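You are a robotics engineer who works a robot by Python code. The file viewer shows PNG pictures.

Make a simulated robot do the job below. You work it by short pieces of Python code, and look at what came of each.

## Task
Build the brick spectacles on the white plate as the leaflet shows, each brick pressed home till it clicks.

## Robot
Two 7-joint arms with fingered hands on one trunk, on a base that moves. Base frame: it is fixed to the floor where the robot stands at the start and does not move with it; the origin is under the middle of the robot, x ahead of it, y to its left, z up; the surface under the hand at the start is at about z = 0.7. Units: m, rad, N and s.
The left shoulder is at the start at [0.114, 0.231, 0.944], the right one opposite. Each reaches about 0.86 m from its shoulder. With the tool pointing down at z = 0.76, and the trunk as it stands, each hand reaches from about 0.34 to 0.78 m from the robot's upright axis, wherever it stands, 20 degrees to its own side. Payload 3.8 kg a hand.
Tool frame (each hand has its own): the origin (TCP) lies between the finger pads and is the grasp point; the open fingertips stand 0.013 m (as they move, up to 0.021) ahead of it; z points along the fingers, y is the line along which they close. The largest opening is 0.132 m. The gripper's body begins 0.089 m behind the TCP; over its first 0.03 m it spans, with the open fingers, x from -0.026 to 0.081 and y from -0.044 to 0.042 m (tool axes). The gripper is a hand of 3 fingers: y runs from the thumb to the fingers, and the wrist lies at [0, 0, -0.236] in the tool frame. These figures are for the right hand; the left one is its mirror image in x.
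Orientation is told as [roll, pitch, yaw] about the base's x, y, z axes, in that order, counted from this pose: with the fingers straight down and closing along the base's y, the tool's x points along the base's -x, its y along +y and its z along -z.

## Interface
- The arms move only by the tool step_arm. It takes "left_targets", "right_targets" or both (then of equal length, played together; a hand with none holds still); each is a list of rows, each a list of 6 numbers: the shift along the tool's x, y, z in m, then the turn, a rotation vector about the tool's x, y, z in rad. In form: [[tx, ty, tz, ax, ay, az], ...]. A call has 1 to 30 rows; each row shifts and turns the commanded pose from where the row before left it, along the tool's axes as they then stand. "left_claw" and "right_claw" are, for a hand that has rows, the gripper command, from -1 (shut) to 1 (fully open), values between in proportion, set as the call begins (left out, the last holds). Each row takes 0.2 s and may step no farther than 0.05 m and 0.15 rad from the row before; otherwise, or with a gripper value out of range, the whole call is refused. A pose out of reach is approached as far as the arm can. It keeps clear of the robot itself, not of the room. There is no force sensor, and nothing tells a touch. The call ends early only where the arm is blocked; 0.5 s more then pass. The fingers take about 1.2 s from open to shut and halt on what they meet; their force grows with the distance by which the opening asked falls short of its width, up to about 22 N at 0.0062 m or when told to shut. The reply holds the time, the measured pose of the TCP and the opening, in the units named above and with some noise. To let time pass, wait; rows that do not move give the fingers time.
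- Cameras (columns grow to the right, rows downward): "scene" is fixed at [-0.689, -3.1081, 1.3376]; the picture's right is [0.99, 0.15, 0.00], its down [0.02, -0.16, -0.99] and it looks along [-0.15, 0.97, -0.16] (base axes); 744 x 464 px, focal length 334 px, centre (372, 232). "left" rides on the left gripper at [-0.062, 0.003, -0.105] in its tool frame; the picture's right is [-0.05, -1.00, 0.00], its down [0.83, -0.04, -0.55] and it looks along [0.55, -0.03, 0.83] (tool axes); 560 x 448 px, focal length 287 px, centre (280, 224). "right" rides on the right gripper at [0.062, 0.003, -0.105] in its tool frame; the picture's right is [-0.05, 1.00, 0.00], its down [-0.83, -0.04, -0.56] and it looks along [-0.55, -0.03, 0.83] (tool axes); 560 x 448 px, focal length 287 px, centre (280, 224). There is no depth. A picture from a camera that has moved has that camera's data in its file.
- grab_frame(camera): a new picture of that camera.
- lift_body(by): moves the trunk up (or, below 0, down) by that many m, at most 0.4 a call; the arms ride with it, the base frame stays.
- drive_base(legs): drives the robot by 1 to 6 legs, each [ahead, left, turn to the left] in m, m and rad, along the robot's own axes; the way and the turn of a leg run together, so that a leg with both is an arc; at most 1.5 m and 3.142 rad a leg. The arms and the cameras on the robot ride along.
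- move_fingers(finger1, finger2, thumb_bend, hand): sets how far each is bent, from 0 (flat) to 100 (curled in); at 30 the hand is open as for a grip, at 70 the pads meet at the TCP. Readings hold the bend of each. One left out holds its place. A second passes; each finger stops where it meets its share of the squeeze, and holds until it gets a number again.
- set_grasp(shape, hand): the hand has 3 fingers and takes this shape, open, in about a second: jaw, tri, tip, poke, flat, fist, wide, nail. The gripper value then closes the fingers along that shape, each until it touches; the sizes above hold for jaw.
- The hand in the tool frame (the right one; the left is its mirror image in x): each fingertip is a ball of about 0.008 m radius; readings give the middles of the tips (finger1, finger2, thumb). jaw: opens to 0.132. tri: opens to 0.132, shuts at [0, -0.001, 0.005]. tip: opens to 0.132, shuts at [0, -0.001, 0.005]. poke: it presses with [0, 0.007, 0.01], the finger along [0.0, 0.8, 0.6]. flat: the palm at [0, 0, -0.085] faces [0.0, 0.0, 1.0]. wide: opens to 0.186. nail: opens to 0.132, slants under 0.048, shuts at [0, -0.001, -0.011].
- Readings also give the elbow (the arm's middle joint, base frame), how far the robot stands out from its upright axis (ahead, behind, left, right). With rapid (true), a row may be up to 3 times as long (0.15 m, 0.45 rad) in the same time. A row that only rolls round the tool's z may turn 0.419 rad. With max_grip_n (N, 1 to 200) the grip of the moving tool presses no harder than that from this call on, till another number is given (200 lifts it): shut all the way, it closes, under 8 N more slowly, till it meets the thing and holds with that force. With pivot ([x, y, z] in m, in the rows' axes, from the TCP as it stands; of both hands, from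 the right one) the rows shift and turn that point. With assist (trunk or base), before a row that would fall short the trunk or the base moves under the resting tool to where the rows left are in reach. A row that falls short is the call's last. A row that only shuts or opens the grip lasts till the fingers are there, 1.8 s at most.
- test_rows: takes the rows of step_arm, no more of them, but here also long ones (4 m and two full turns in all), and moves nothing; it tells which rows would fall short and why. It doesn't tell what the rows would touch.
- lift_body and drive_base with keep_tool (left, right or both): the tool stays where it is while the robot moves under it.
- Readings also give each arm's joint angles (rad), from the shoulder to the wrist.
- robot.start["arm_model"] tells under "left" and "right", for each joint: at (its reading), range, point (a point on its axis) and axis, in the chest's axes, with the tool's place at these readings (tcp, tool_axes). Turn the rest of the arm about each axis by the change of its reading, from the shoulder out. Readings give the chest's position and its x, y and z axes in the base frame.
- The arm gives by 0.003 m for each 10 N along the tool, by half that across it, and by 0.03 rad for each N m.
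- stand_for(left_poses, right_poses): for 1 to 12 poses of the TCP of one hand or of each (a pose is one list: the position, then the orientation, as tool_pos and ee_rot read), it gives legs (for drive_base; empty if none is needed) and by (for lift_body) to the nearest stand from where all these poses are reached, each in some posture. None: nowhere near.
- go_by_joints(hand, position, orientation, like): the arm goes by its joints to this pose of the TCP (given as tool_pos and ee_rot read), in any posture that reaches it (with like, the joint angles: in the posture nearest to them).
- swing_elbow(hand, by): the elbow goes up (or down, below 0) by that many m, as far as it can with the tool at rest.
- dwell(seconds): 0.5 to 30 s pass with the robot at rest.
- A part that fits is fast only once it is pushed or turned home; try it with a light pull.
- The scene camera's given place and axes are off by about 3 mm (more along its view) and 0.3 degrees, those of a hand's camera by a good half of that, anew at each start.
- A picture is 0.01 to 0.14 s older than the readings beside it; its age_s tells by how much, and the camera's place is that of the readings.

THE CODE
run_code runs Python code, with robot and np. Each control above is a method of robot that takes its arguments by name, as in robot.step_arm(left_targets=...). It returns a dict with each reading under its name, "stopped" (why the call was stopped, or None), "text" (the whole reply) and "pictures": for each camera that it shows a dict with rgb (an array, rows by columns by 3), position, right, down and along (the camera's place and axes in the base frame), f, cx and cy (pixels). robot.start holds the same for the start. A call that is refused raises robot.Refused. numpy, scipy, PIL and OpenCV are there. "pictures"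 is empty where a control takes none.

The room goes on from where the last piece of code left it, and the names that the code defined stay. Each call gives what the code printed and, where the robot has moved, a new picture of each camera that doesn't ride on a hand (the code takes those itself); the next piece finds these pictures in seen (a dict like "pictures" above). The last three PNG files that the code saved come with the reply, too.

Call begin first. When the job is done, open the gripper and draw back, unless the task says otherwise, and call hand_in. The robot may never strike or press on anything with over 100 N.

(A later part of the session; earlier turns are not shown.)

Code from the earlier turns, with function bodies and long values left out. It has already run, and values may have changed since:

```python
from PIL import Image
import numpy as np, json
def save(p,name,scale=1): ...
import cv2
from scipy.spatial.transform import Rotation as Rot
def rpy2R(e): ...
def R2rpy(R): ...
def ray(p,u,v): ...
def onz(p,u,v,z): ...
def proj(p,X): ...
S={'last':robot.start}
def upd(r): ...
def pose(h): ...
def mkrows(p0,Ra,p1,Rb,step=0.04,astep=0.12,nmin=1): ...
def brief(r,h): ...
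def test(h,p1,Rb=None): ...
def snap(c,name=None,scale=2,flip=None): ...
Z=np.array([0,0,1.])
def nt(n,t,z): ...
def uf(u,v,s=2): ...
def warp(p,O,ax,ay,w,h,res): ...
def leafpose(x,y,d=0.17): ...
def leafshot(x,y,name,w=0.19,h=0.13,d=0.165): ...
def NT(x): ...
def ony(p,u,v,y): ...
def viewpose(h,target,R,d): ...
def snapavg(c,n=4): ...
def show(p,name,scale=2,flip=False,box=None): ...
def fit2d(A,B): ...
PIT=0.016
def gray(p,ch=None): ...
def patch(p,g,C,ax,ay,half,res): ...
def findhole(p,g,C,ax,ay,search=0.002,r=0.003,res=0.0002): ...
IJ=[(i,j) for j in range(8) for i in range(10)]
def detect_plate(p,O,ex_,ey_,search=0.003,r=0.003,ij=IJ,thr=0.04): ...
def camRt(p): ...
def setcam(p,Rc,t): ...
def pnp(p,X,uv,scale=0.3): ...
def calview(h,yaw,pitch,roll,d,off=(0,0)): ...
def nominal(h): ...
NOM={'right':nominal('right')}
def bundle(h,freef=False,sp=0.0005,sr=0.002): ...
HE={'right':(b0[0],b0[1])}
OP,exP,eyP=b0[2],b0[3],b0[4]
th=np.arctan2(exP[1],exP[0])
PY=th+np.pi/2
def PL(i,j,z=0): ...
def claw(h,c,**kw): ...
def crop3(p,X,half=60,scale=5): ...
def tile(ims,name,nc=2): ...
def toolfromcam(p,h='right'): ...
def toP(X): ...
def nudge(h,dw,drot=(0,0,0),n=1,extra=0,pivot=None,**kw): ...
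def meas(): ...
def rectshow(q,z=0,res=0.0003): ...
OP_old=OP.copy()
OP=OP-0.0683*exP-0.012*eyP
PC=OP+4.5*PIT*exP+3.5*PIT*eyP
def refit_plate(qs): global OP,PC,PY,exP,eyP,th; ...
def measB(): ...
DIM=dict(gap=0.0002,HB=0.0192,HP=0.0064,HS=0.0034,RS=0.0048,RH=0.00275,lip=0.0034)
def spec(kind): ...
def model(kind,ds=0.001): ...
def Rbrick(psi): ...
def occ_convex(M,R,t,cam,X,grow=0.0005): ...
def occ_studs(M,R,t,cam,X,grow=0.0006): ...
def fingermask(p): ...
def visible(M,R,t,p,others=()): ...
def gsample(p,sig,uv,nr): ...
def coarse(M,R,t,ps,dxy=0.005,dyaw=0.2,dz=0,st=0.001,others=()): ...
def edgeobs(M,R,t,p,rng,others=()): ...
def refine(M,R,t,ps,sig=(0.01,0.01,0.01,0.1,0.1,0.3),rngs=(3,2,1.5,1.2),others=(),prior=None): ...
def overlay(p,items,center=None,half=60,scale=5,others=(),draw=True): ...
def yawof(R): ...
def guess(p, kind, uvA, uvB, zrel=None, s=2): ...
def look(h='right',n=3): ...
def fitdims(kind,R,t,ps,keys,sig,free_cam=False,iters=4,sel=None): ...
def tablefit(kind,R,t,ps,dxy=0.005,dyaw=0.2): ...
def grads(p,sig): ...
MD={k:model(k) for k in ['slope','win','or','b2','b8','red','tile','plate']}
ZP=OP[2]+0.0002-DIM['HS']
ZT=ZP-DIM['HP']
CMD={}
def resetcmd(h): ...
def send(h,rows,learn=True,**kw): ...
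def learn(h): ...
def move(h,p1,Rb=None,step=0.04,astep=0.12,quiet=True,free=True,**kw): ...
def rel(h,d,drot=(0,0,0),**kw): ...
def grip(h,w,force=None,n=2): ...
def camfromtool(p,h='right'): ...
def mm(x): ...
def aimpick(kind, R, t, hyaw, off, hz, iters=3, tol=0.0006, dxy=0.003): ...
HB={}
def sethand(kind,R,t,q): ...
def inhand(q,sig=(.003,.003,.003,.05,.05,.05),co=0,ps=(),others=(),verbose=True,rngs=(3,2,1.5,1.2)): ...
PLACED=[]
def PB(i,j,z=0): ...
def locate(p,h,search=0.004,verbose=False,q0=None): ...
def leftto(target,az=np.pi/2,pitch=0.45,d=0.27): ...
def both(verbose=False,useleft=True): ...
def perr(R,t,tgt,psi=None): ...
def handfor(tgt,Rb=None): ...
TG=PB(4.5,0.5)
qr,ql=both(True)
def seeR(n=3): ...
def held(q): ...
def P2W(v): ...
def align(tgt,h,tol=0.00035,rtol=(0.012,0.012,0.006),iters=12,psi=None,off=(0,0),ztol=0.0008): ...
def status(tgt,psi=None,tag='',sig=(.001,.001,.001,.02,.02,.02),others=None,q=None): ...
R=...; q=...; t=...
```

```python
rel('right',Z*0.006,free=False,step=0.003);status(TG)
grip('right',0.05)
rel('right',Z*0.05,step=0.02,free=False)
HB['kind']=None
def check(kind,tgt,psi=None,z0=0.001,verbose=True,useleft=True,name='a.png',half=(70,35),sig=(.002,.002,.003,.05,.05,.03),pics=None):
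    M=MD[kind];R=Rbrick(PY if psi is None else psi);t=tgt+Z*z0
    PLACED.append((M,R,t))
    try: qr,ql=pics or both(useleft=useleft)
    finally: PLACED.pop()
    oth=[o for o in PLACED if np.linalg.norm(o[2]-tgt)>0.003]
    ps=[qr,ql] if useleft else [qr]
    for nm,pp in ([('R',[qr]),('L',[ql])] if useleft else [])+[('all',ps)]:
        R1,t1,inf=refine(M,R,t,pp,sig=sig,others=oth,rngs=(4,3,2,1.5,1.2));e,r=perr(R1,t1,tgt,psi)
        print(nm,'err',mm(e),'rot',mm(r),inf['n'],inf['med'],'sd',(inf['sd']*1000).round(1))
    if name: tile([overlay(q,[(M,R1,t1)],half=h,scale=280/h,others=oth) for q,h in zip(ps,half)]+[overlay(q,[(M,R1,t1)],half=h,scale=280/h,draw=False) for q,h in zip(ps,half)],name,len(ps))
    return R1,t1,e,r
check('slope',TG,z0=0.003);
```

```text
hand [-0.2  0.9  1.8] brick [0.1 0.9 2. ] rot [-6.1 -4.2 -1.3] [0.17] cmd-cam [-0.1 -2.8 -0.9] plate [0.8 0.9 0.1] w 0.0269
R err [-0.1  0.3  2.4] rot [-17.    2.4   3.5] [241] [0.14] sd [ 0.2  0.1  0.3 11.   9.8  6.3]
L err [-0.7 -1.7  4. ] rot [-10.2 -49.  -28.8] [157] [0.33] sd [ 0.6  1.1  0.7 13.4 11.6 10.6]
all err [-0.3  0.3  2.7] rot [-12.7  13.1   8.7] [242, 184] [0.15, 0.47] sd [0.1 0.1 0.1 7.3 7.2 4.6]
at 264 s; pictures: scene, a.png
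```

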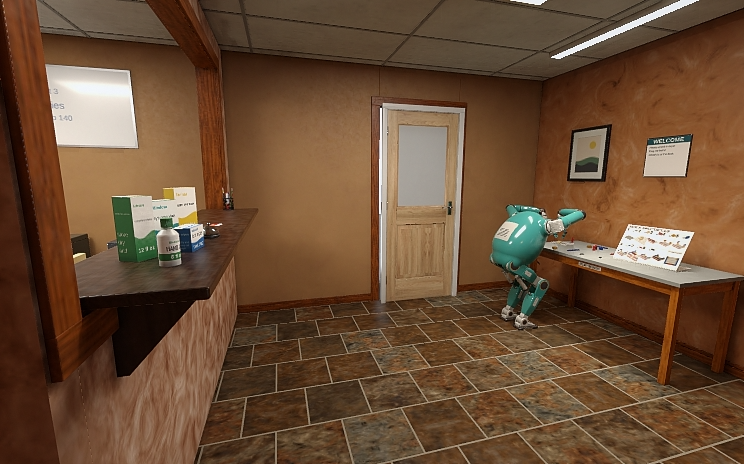

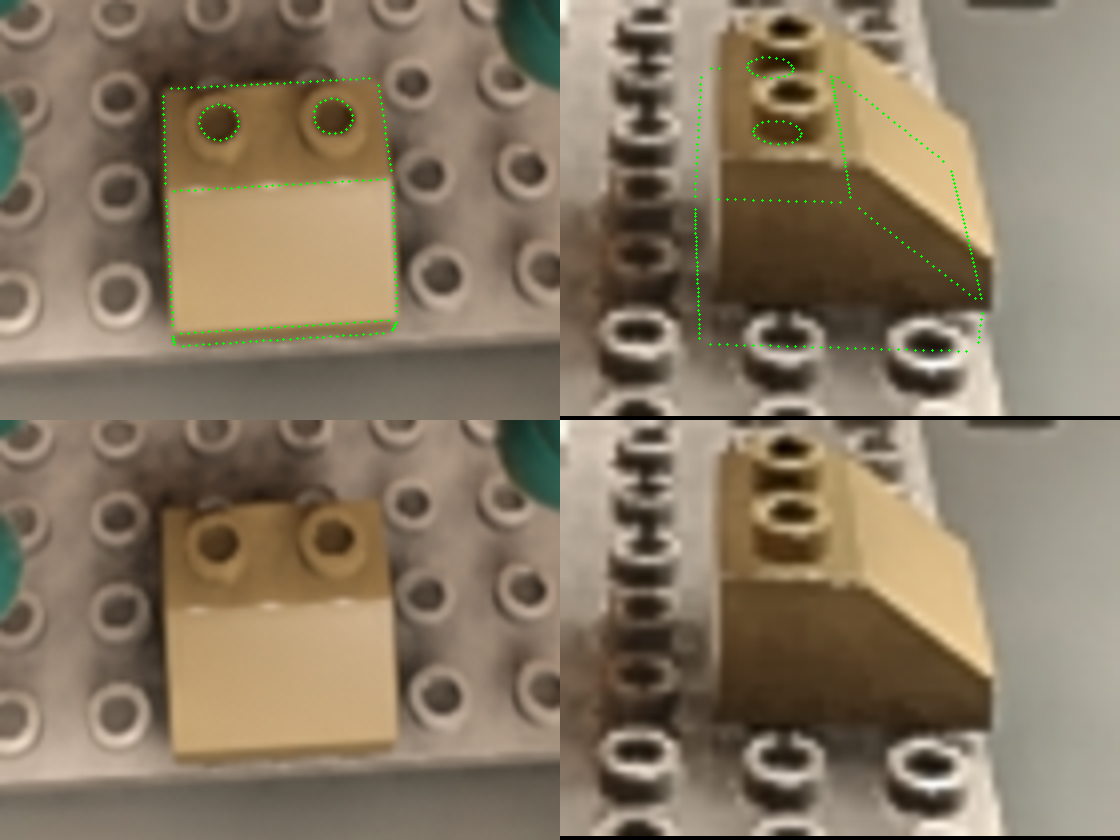

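```python
pl=snapavg('left',3)
ql=locate(pl,'left',search=0.006,verbose=True)
tp=np.array([*PC[:2],ZT])
tile([overlay(pl,[(MD['plate'],Rbrick(PY),tp)],half=110,scale=5),overlay(ql,[(MD['plate'],Rbrick(PY),tp)],half=110,scale=5)],'a.png',1)
```

```text
left studs 79 65 in 42 med 0.152 shift [1.2 4.3 5.5]
at 264 s; pictures: a.png
```

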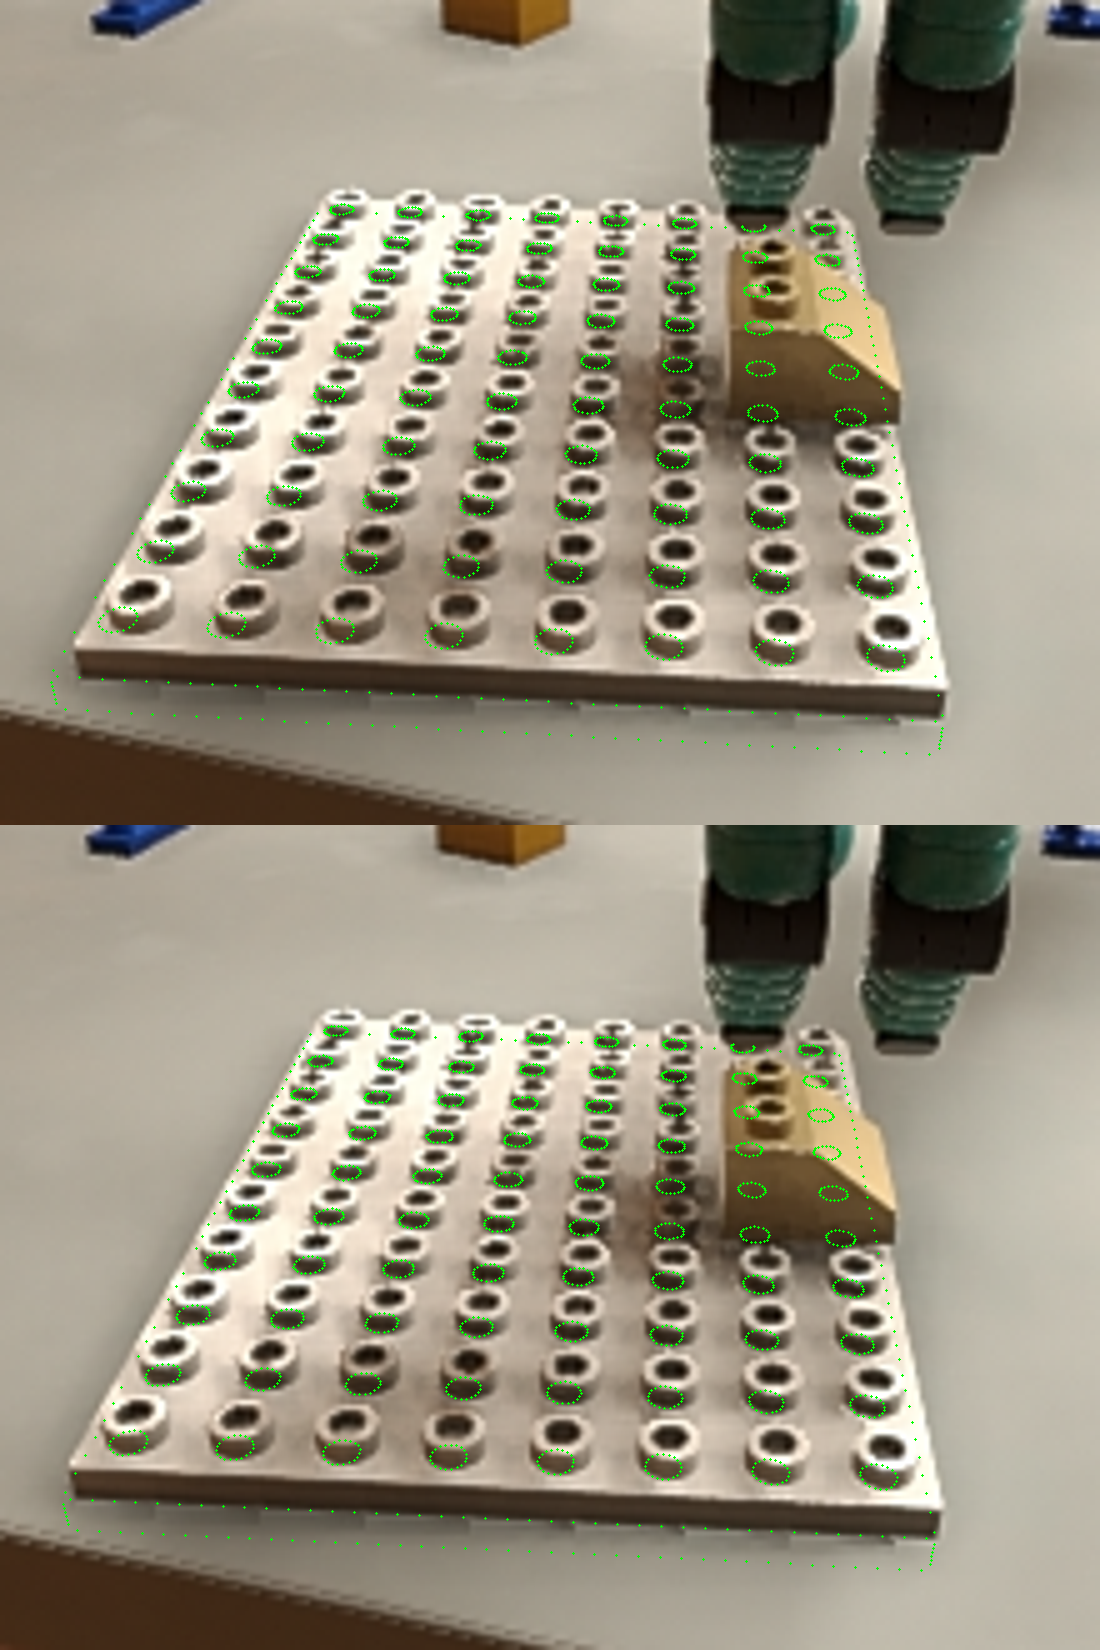

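```python
u,v=proj(pl,tp+Z*0.0032);u0=int(u)-110;v0=int(v)-82
def crop2img(x,y): return [u0+(1100-x)/5,v0+(825-y)/5]
uv=np.array([crop2img(*a) for a in [(141,590),(891,627),(346,196),(823,215)]])
q0,res,x=pnp(pl,np.array([PL(0,7),PL(0,0),PL(9,7),PL(9,0)]),uv,2.0);print(res.round(1),x.round(4))
ql=locate(pl,'left',search=0.003,verbose=True,q0=q0)
pt,Rt=pl['tool'];Rw,tw=camRt(ql)
HE['left']=(Rt.T@(tw-pt),Rt.T@Rw);NOM['left']=(np.array([-0.062,0.003,-0.105]),None);print(HE['left'])
def both(verbose=False,useleft=True):
    upd(robot.dwell(seconds=0.5))
    pr=camfromtool(snapavg('right',3))
    if HB.get('kind'):
        tt,Rt=toolfromcam(pr);HB['cur']=(Rt@HB['R'],tt+Rt@HB['t'])
    qr=locate(pr,'right',verbose=verbose)
    ql=locate(camfromtool(snapavg('left',3),'left'),'left',search=0.0035,verbose=verbose) if useleft else None
    return qr,ql
check('slope',TG,z0=0.003);
```

```text
[[ 0.1 -0.1]
 [-0.1  0.1]
 [-0.3  0.1]
 [ 0.2 -0.1]] [-0.0003  0.0073 -0.0004 -0.0026  0.0062 -0.0095]
left studs 79 70 in 70 med 0.052 shift [-0.9  6.1 -1.1]
(array([-0.06664092, -0.00086225, -0.10567357]), array([[-0.0460703 ,  0.82985596,  0.55607249],
       [-0.99892779, -0.04081333, -0.02185277],
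       [ 0.00456052, -0.55648302,  0.83084646]]))
R err [-0.1  0.3  2.4] rot [-20.7   1.9   3. ] [241] [0.14] sd [ 0.2  0.1  0.3 10.9  9.8  6.3]
L err [ 2.4 -0.4  1.9] rot [-20.8 -14.2  -2.6] [244] [0.16] sd [0.5 0.9 0.5 6.7 7.4 5.9]
all err [0.  0.1 3.1] rot [-14.3  -7.7  -1.8] [242, 244] [0.2, 0.21] sd [0.1 0.1 0.1 4.7 5.1 3.2]
at 265 s; pictures: scene, a.png
```

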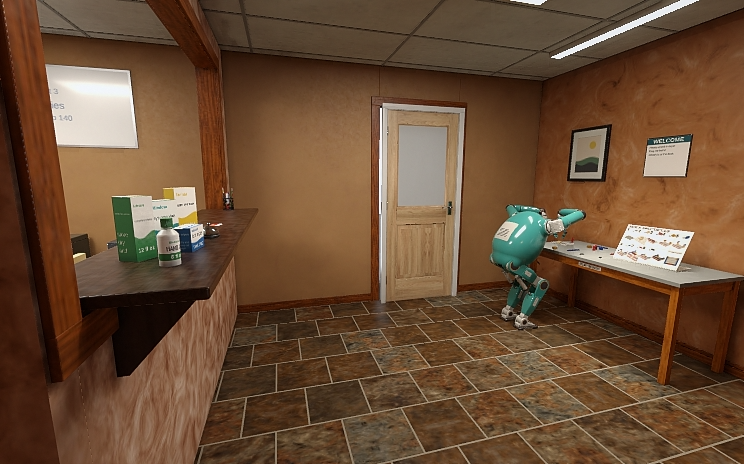

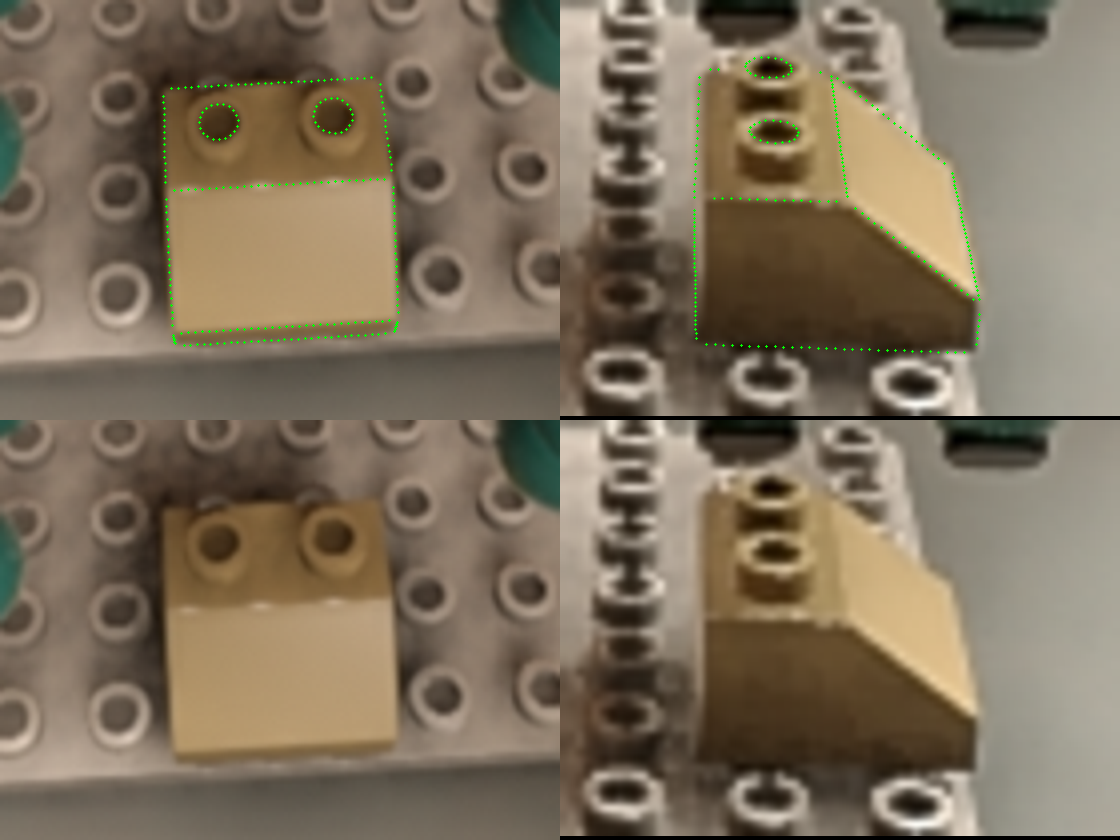

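```python
move('right',TG+Z*0.075,rpy2R([0,0,PY+np.pi/2]))
ims=[]
r=upd(robot.set_grasp(shape='poke',hand='right'));print(r['right_fingertips'],r['right_bend'])
upd(robot.dwell(seconds=1));pl=snapavg('left');ims.append(crop3(pl,pose('right')[0]+[0,0,0.015],half=70,scale=4))
pr=snapavg('right');ims.append(Image.fromarray(pr['rgb'].astype(np.uint8)).rotate(180).crop((0,0,560,420)))
r=upd(robot.set_grasp(shape='jaw',hand='right'));r=grip('right',0,force=22);print(r['right_fingertips'],r['right_bend'])
pl=snapavg('left');ims.append(crop3(pl,pose('right')[0]+[0,0,0.015],half=70,scale=4))
pr=snapavg('right');ims.append(Image.fromarray(pr['rgb'].astype(np.uint8)).rotate(180).crop((0,0,560,420)))
tile(ims,'a.png')
```

```text
[[0.0124, 0.0166, -0.0177], [-0.0119, 0.0163, -0.0176], [0.0002, 0.0284, -0.0148]] [72.0, 73.0, 100.0]
[[0.0115, 0.0011, 0.0048], [-0.0125, 0.0006, 0.0029], [0.0002, -0.0031, 0.0021]] [73.0, 73.0, 73.0]
at 278 s; pictures: scene, a.png
```

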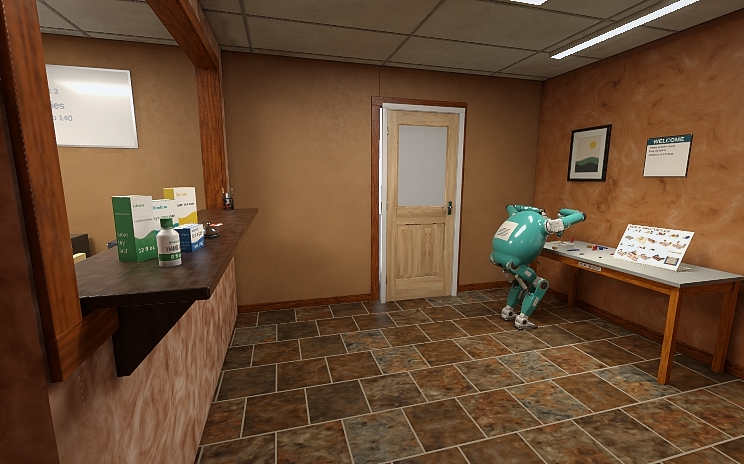

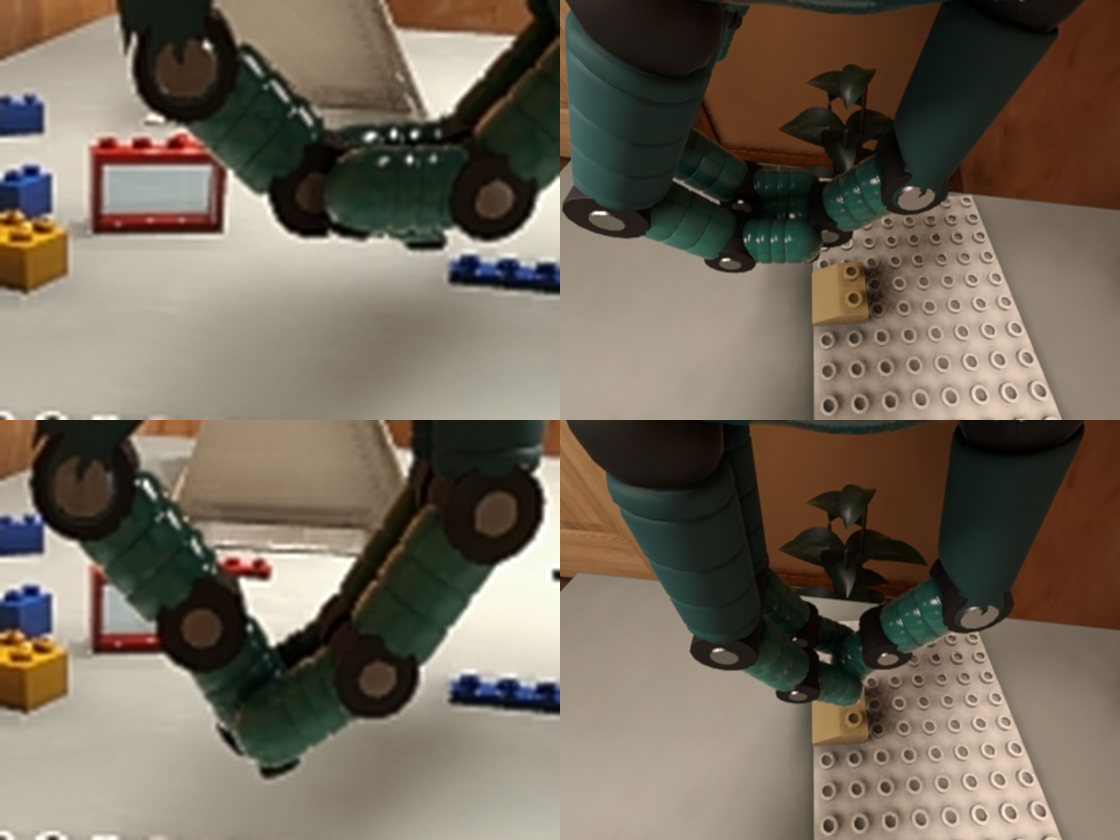

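```python
def toolerr(q,want):
    d=toolfromcam(q)[0]-want;return np.array([d@exP,d@eyP,d[2]])
def goto_cam(want,Rt,tol=0.0007,iters=4):
    move('right',want,Rt,step=0.02)
    for it in range(iters):
        q=seeR();e=toolerr(q,want)
        if (np.abs(e)<tol).all() or it==iters-1: break
        rel('right',-P2W(e)*0.8,free=False)
    print('at',mm(e),q['nin'])
    return q
def press(kind,tgt,at,hyaw,fmax=45,psi=None,z0=0.003,useleft=True,fine=0.002):
    # shut jaw on the brick; at = (di,dj) from the brick's middle
    M=MD[kind];top=M['h']+(DIM['HS'] if kind!='tile' else 0)
    Rt=rpy2R([0,0,PY+hyaw]);base=tgt+P2W([at[0],at[1],top+0.013])
    PLACED.append((M,Rbrick(PY),tgt+Z*z0))
    try:
        q=goto_cam(base+Z*(z0+0.004),Rt)
        free=(CMD['right'][0]-toolfromcam(q)[0])[2];F=0;R=Rbrick(PY);t=tgt+Z*z0;oth=PLACED[:-1]
        for k in range(20):
            rel('right',-Z*(0.003 if k==0 else fine),free=False,step=0.002)
            qr,ql=both(useleft=useleft);e=toolerr(qr,base);F=(free-(CMD['right'][0]-toolfromcam(qr)[0])[2])/0.0003
            R,t,inf=refine(M,R,t,[qr,ql] if useleft else [qr],sig=(.0005,.0005,.003,.03,.03,.01),others=oth,rngs=(3,2,1.2),prior=(Rbrick(PY),tgt+Z*z0/2));eb,rb=perr(R,t,tgt)
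            print('F %.0f'%F,'tool',mm(e),'brick',mm(eb),mm(rb),inf['n'],inf['med'],'plate',mm(qr['shift']))
            if F>fmax-fine/0.0006 or S['last']['stopped']: break
        IMS=[overlay(q,[(M,R,t)],half=h,scale=280/h,others=oth) for q,h in zip([qr,ql] if useleft else [qr],(90,45))]
        rel('right',Z*(F*0.0003+0.004),free=False,step=0.005)
    finally: PLACED.pop()
    return IMS
ims=press('slope',TG,(0,0.0065),np.pi/2,fmax=45);tile(ims,'b.png')
```

```text
at [-0.5 -0.1 -0.6] 46
F 2 tool [0.5 0.5 4.1] brick [-0.   0.   3.3] [-8.5 -5.3 -1.7] [120, 176] [0.15, 0.25] plate [ 0.2  1.6 -0. ]
F 8 tool [ 0.  -0.1  3.7] brick [-0.   0.   3.2] [-15.1  -4.8  -2. ] [127, 174] [0.14, 0.26] plate [-0.3  1.4 -0.1]
F 11 tool [0.  0.8 2.7] brick [-0.1  0.   2.7] [-62.7  -4.8   0.9] [125, 119] [0.13, 0.13] plate [-0.7  2.3 -0.3]
F 16 tool [0.  0.9 2.2] brick [-0.1  0.   2.5] [-76.4  -3.5  -1.8] [126, 173] [0.14, 0.17] plate [-0.3  1.3  0.4]
F 20 tool [0.1 1.4 1.4] brick [-0.1  0.   2. ] [-106.5    1.1   -4. ] [126, 172] [0.13, 0.13] plate [-0.   2.1 -0.1]
F 26 tool [0.1 1.5 1.3] brick [-0.1  0.   2. ] [-102.7    0.4   -3. ] [124, 171] [0.13, 0.17] plate [ 0.1  2.1 -0.1]
F 33 tool [0.  1.5 1.2] brick [-0.2 -0.   1.9] [-105.9    1.9   -2.1] [124, 170] [0.11, 0.12] plate [-0.2  1.7  0.2]
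F 39 tool [0.  1.6 1.1] brick [-0.2 -0.   1.9] [-104.9    1.2   -2.1] [119, 171] [0.09, 0.18] plate [-0.2  1.8  0.3]
F 45 tool [0.  1.8 0.9] brick [-0.2 -0.1  1.9] [-111.2    0.9   -3.2] [125, 163] [0.12, 0.15] plate [ 0.2  1.6 -0.4]
at 293 s; pictures: scene, b.png
```

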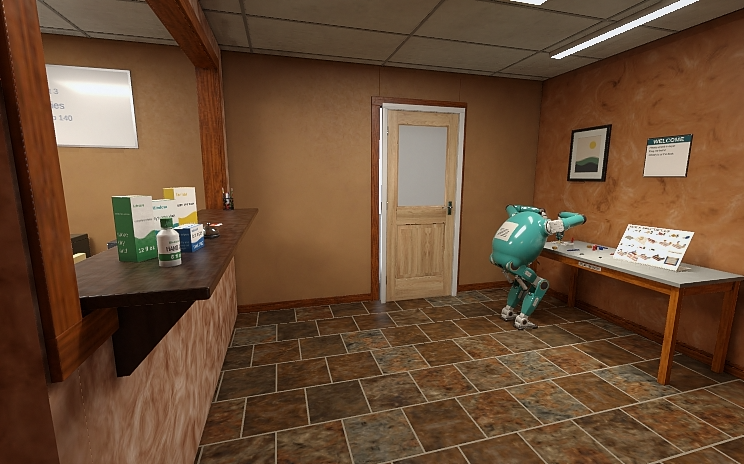

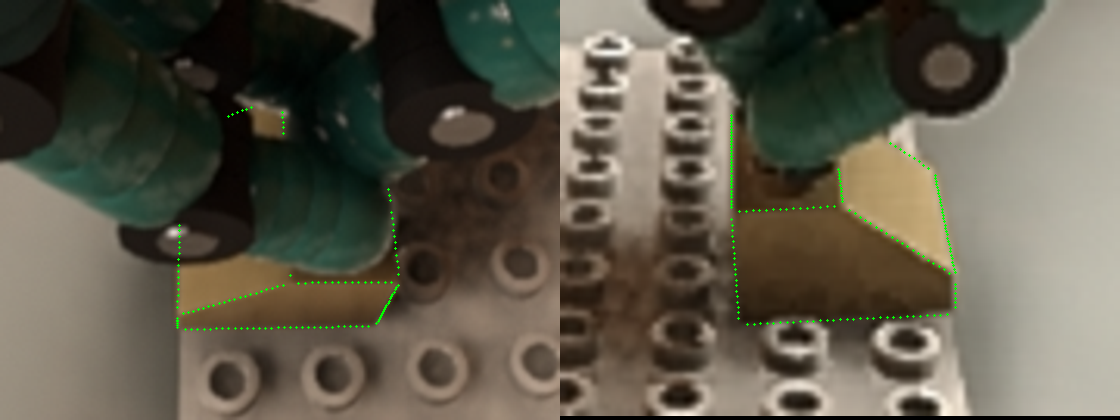

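```python
def press(kind,tgt,at,hyaw,fmax=45,psi=None,z0=0.003,useleft=True,fine=0.002,R0_=None,first=0.003):
    M=MD[kind];top=M['h']+(DIM['HS'] if kind!='tile' else 0)
    Rt=rpy2R([0,0,PY+hyaw]);base=tgt+P2W([at[0],at[1],top+0.013])
    oth=[o for o in PLACED if np.linalg.norm(o[2]-tgt)>0.003]
    PLACED.append((M,Rbrick(PY),tgt+Z*z0))
    try:
        q=goto_cam(base+Z*(z0+0.004),Rt)
        free=(CMD['right'][0]-toolfromcam(q)[0])[2];F=0;R=Rbrick(PY) if R0_ is None else R0_;t=tgt+Z*z0
        for k in range(20):
            rel('right',-Z*(first if k==0 else fine),free=False,step=0.002)
            qr,ql=both(useleft=useleft);e=toolerr(qr,base);F=(free-(CMD['right'][0]-toolfromcam(qr)[0])[2])/0.0003
            R,t,inf=refine(M,R,t,[qr,ql] if useleft else [qr],sig=(.0005,.0005,.003,.06,.06,.01),others=oth,rngs=(4,3,2,1.2),prior=(Rbrick(PY),tgt+Z*z0/2));eb,rb=perr(R,t,tgt)
            print('F %.0f'%F,'tool',mm(e),'brick',mm(eb),mm(rb).round(),inf['n'],inf['med'],'plate',mm(qr['shift']))
            if F>fmax-fine/0.0006 or S['last']['stopped'] or np.linalg.norm(qr['shift'])>0.004: break
        IMS=[overlay(q,[(M,R,t)],half=h,scale=280/h,others=oth) for q,h in zip([qr,ql] if useleft else [qr],(90,45))]
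        rel('right',Z*(F*0.0003+0.004),free=False,step=0.005)
    finally: PLACED.pop()
    return IMS
ims=press('slope',TG,(0,-0.0005),np.pi/2,fmax=48,z0=0.002,R0_=Rot.from_rotvec(-0.1*exP).as_matrix()@Rbrick(PY));tile(ims,'b.png')
```

```text
at [-0.4 -0.4  0.3] 45
F 2 tool [-0.5 -0.4  3.8] brick [-0.1 -0.1  1.9] [-112.   -3.    0.] [146, 201] [0.17, 0.14] plate [-0.2  1.3  0.2]
F -1 tool [-0.   0.6  1. ] brick [-0.1 -0.   1.8] [-108.   -0.    1.] [136, 185] [0.1, 0.13] plate [0.1 2.  0.3]
F -1 tool [-0.5 -0.3 -1. ] brick [-0.2 -0.   1.9] [-109.    0.    0.] [142, 172] [0.16, 0.12] plate [ 0.1  1.7 -0.7]
F 2 tool [-0.4 -0.2 -2.1] brick [-0.3 -0.   1.8] [-112.   10.   -2.] [148, 168] [0.18, 0.12] plate [ 0.3  1.9 -0.2]
F 10 tool [-0.4 -0.5 -1.8] brick [-0.3 -0.   1.8] [-106.    7.   -2.] [138, 164] [0.13, 0.11] plate [-0.2  1.3  0.2]
F 15 tool [-0.5 -0.3 -2.3] brick [-0.2  0.   1.8] [-100.    2.   -2.] [134, 166] [0.21, 0.18] plate [-0.4  1.3 -0. ]
F 22 tool [-0.5 -0.8 -2. ] brick [-0.2 -0.1  1.6] [-100.    4.   -1.] [132, 168] [0.23, 0.15] plate [-0.9  1.3  0.2]
F 27 tool [-0.5 -1.1 -2.5] brick [-0.3 -0.   1.2] [-71.   9.  -3.] [121, 167] [0.14, 0.12] plate [ 0.2  2.2 -0.3]
F 33 tool [-0.5 -0.9 -2.7] brick [-0.2 -0.   1. ] [-60.   8.  -2.] [130, 165] [0.15, 0.11] plate [ 0.1  2.1 -0.3]
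right studs 57 18 in 3 med 0.348 shift [ 9.7 -0.8 14.2]
left studs 67 7 in 4 med 0.1 shift [ 3.8 10.9  1.5]
F 53 tool [ 4.9 -2.1  1.3] brick [ 0.3 -0.7  1.8] [-51.  -5.  -4.] [67, 82] [0.65, 0.57] plate [ 9.7 -0.8 14.2]
at 312 s; pictures: scene, b.png
```

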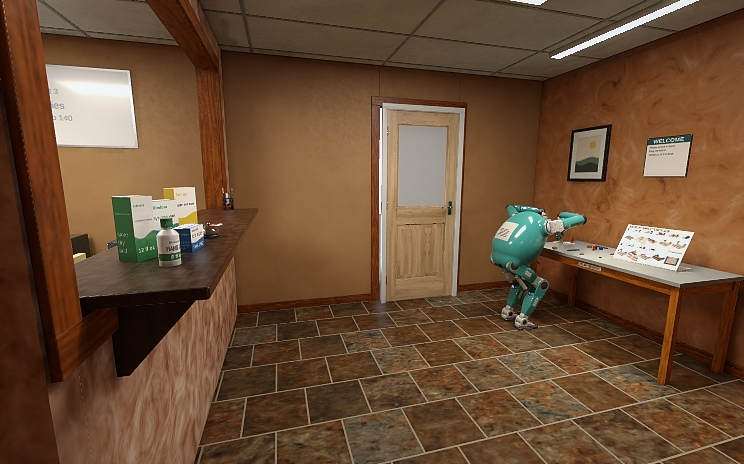

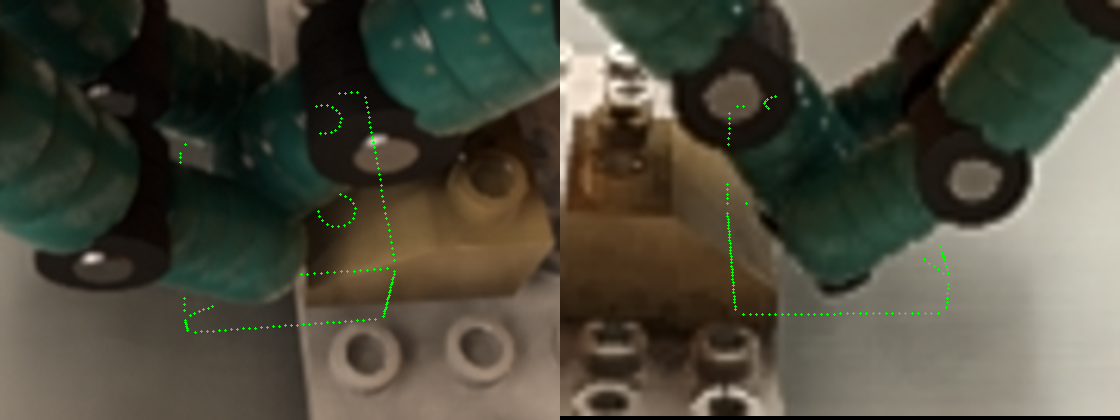

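```python
print(pose('right')[0],CMD['right'][0])
rel('right',Z*0.05,free=False)
upd(robot.dwell(seconds=0.5))
pr=camfromtool(snapavg('right'));pl=camfromtool(snapavg('left'),'left')
show(pl,'b.png',1.6,True)
def rectshow(q,z=0,res=0.0004,m=0.04):
    W=warp(q,OP-m*exP-m*eyP+z*Z,exP,eyP,0.144+2*m,0.112+2*m,res).copy()
    for i,j in IJ: cv2.circle(W,(int((i*PIT+m)/res),int(W.shape[0]-(j*PIT+m)/res)),2,(255,0,0),-1)
    return Image.fromarray(W)
tile([rectshow(pr),rectshow(pl)],'a.png')
```

```text
[0.6224 0.3072 0.7461] [0.62029501 0.30651227 0.74687982]
at 315 s; pictures: scene, b.png, a.png
```

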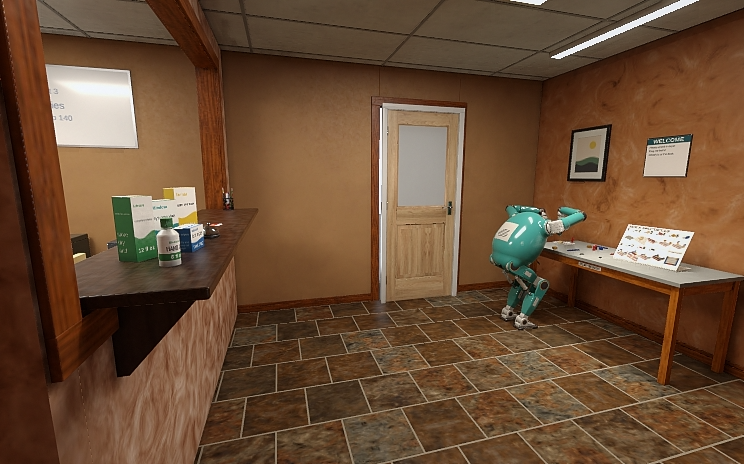

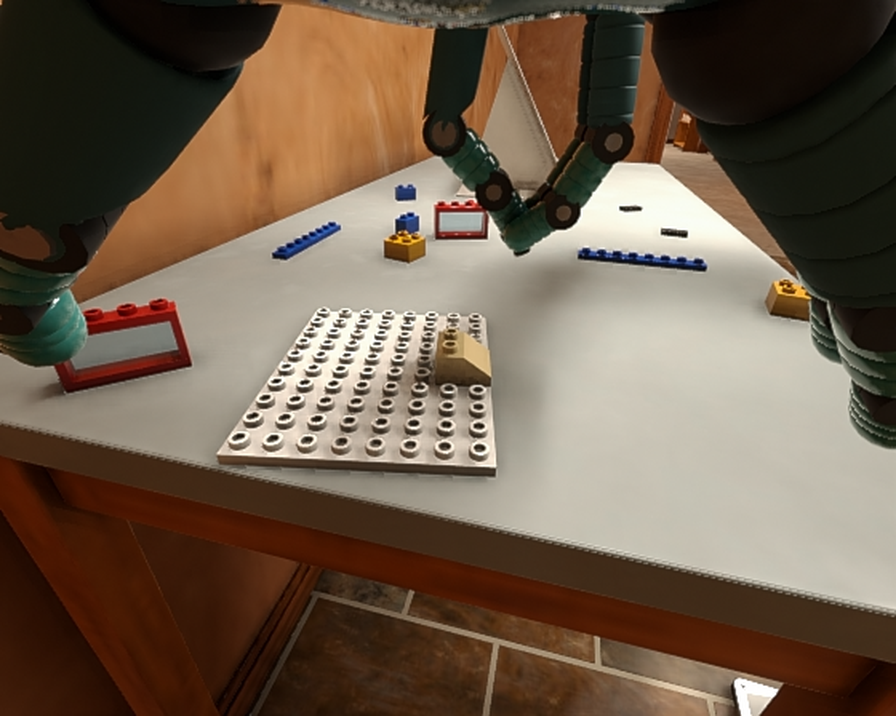

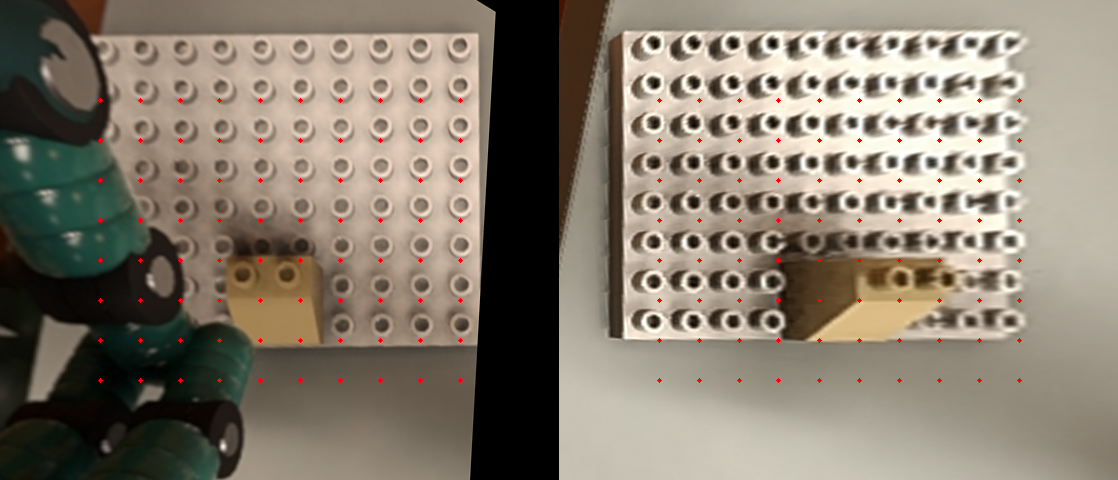

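```python
BUILT=[]
def sync():
    global ZP,ZT,PC,PY,th
    th=np.arctan2(exP[1],exP[0]);PY=th+np.pi/2;PC=OP+4.5*PIT*exP+3.5*PIT*eyP
    PLACED[:]=[(MD[k],Rbrick(PY),PB(i,j,z)) for k,i,j,z in BUILT]
def replate(qs):
    # move the plate frame so that the located cameras agree with the arm's readings; height kept
    global OP,exP,eyP
    a=np.mean([Rot.from_matrix(q['tool'][1]@toolfromcam(q)[1].T).as_rotvec()[2] for q in qs]);Rz=Rot.from_euler('z',a).as_matrix()
    O=np.mean([(q['position']-q['shift'])+Rz@(OP-q['position']) for q in qs],0)
    print('plate moved',mm([(O-OP)@exP,(O-OP)@eyP,(O-OP)[2]]),'turned',round(a,4))
    OP=np.array([O[0],O[1],OP[2]]);exP=Rz@exP;eyP=Rz@eyP;sync()
OP=OP+0.022*eyP;sync()
move('right',PB(4.5,0.5,0.06),rpy2R([0,0,PY]));grip('right',0.05)
qs=[seeR()];move('right',PB(4.5,0.5,0.05));qs.append(seeR());replate(qs)
TG=PB(4.5,0.5)
Rb,tb,e,r=check('slope',TG,z0=0.001)
```

```text
plate moved [ 1.3 -1.2 -0.3] turned 0.0063
R err [-0.   0.8 -0.5] rot [ 7.2 -1.8  1.7] [239] [0.13] sd [ 0.1  0.1  0.3 10.6  9.1  6. ]
L err [-0.3  0.1  0.5] rot [-19.7  -4.   -0.5] [176] [0.12] sd [ 0.5  0.9  0.6 10.6 10.7  7.2]
all err [-0.2  0.5  0.1] rot [-1.   7.3  4.8] [240, 177] [0.16, 0.24] sd [0.1 0.1 0.1 6.  5.9 3.7]
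at 325 s; pictures: scene, a.png
```

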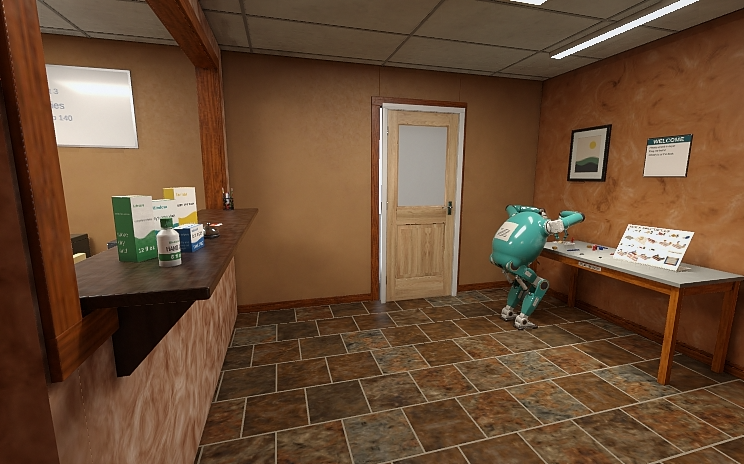

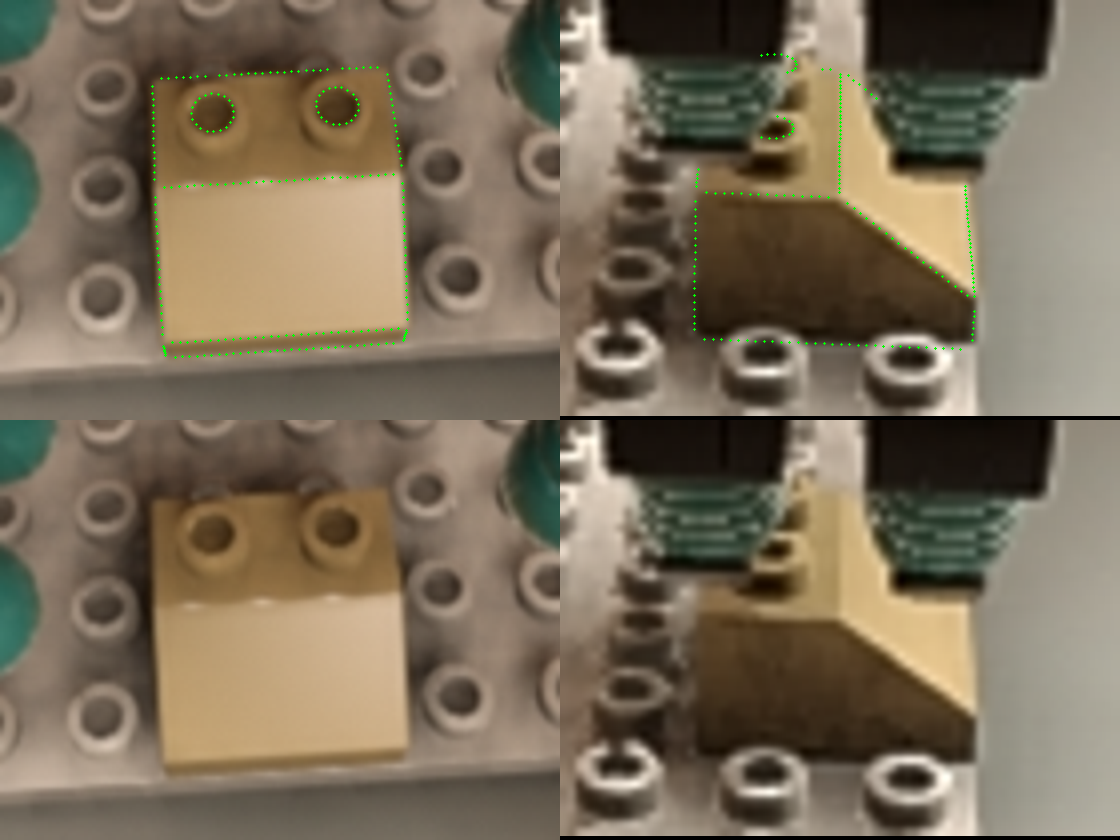

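```python
DIM['gap']=0.0006;MD={k:model(k) for k in MD}
BUILT.append(('slope',4.5,0.5,0));sync()
d=OP_old-OP;print('to start place',mm([d@exP,d@eyP]))
q=goto_cam(TG+P2W([0,0.001,0.020]),rpy2R([0,0,PY]))
grip('right',0,force=7,n=3);grip('right',0,force=22,n=1)
q=seeR();free=(CMD['right'][0]-toolfromcam(q)[0])[2]
for k in range(3):
    rel('right',-Z*0.0035,free=False,step=0.002);q=seeR()
    R,t,inf=refine(MD['slope'],Rbrick(PY),TG,[q],sig=(.0002,.0002,.003,.03,.03,.01));e,r=perr(R,t,TG)
    print('F',round((free-(CMD['right'][0]-toolfromcam(q)[0])[2])/0.0003),mm(toolerr(q,TG)),mm(e),mm(r))
rel('right',Z*0.0095,free=False,step=0.003)
dd=P2W([0.040,-0.010,0])
rel('right',dd,free=False,step=0.003)
OP=OP+dd;sync()
grip('right',0.05);rel('right',Z*0.04,step=0.02)
qs=[seeR()];rel('right',Z*0.02);qs.append(seeR());replate(qs)
TG=PB(4.5,0.5);d=OP_old-OP;print('to start place',mm([d@exP,d@eyP]),NT(PL(-.5,7.5)))
leftto(PB(4.5,2.5,0.01))
Rb,tb,e,r=check('slope',TG,z0=0.0)
```

```text
to start place [66.1 -9.3]
at [-0.5  0.1 -0.5] 53
F 10 [-1.4  0.4 19.5] [ 0.   0.4 -0. ] [ -8.3 -22.2   0.3]
F 21 [-1.4  0.3 19.3] [-0.   0.4 -0.1] [-10.7 -15.7   2.7]
F 33 [-1.4  0.3 19.2] [-0.   0.4 -0.1] [ -7.9 -10.    2.5]
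plate moved [ 0.9  2.2 -0.8] turned -0.0229
to start place [25.2 -0.9] [0.8103553  0.0887047  0.70868742]
t 347.9 left [0.6042 0.404  0.7867] [-0.002  0.451  2.177] w 0.1854 stopped None
R err [-0.1  0.4  0.6] rot [ 18.6 -24.4   1.2] [238] [0.12] sd [ 0.1  0.2  0.4 10.2  9.5  6.1]
L err [ 0.6 -0.1  0.3] rot [-14.4 -38.3  -1. ] [247] [0.2] sd [0.5 0.8 0.5 7.2 7.7 6.1]
all err [0.1 0.2 0.5] rot [ -1.6 -33.5  -1.8] [239, 246] [0.12, 0.23] sd [0.1 0.1 0.1 5.3 5.2 3.3]
at 348 s; pictures: scene, a.png
```

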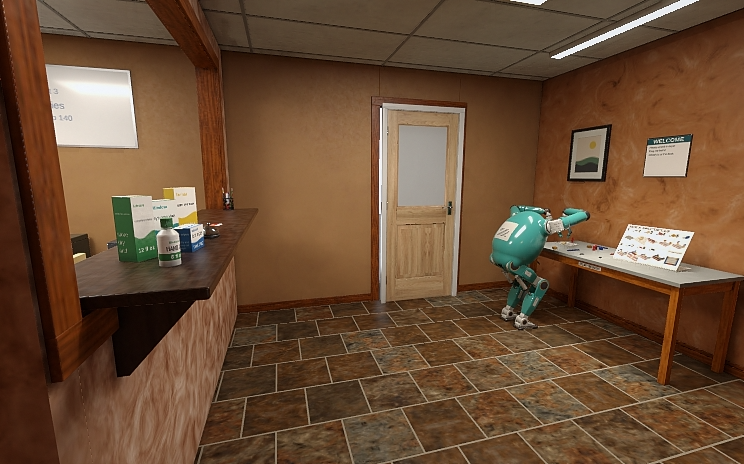

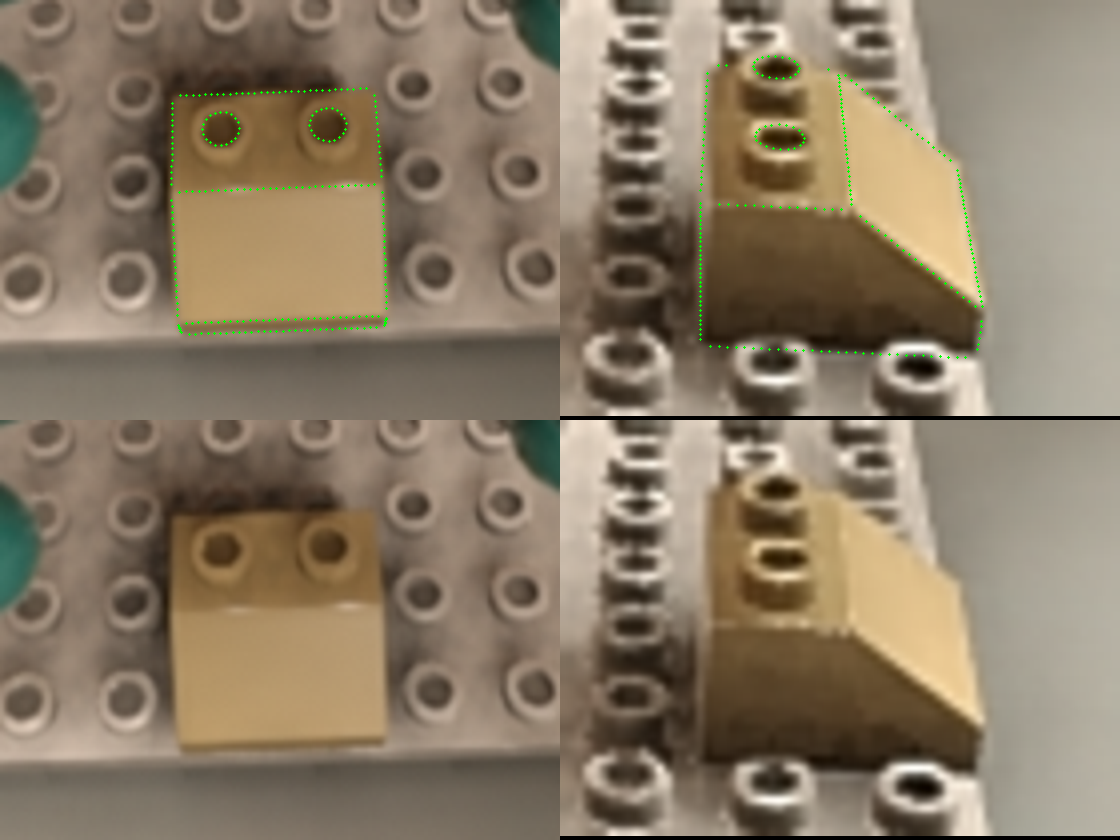

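```python
move('right',PB(4.5,1,0.06),rpy2R([0,0,PY+np.pi/2]));grip('right',0,force=22)
ims=press('slope',TG,(0.002,0.0055),np.pi/2,fmax=38,z0=0.0005,fine=0.003);tile(ims,'b.png')
rel('right',Z*0.03);grip('right',0.06)
Rb,tb,e,r=check('slope',TG,z0=0.0)
```

```text
at [-0.2 -0.2 -0.7] 49
F 3 tool [-0.1 -0.1  1.6] brick [ 0.  -0.1  0.4] [ -9. -26.  -2.] [114, 182] [0.14, 0.19] plate [ 1.1 -0.4  0.5]
F 12 tool [-0.3 -0.6  1.3] brick [ 0.  -0.1  0.5] [ -9. -26.  -2.] [110, 181] [0.15, 0.19] plate [ 1.6 -0.9  0.2]
F 20 tool [-0.  -0.7  0.9] brick [-0.  -0.1  0.3] [-16. -12.  -0.] [113, 134] [0.18, 0.13] plate [ 1.3 -0.6  0.6]
F 29 tool [ 0.1 -0.6  0.6] brick [-0.  -0.1  0.1] [-18.   1.   0.] [115, 133] [0.18, 0.11] plate [ 0.2 -0.4  0.4]
F 39 tool [ 0.1 -0.9  0.5] brick [-0.1 -0.1 -0.1] [-8.  4. -2.] [111, 134] [0.16, 0.14] plate [ 0.2 -1.   0.6]
R err [ 0.  -0.1  0.3] rot [-11.5  10.7  -2.3] [257] [0.11] sd [0.1 0.1 0.4 5.6 5.2 3.7]
L err [ 2.2 -0.5 -1.2] rot [-20.3  -9.2  -1.1] [247] [0.2] sd [0.5 0.9 0.5 7.6 7.5 6. ]
all err [-0.1 -0.1 -0.1] rot [-13.9   6.4  -1.8] [257, 246] [0.13, 0.21] sd [0.1 0.1 0.1 4.2 3.8 2.7]
at 370 s; pictures: scene, b.png, a.png
```

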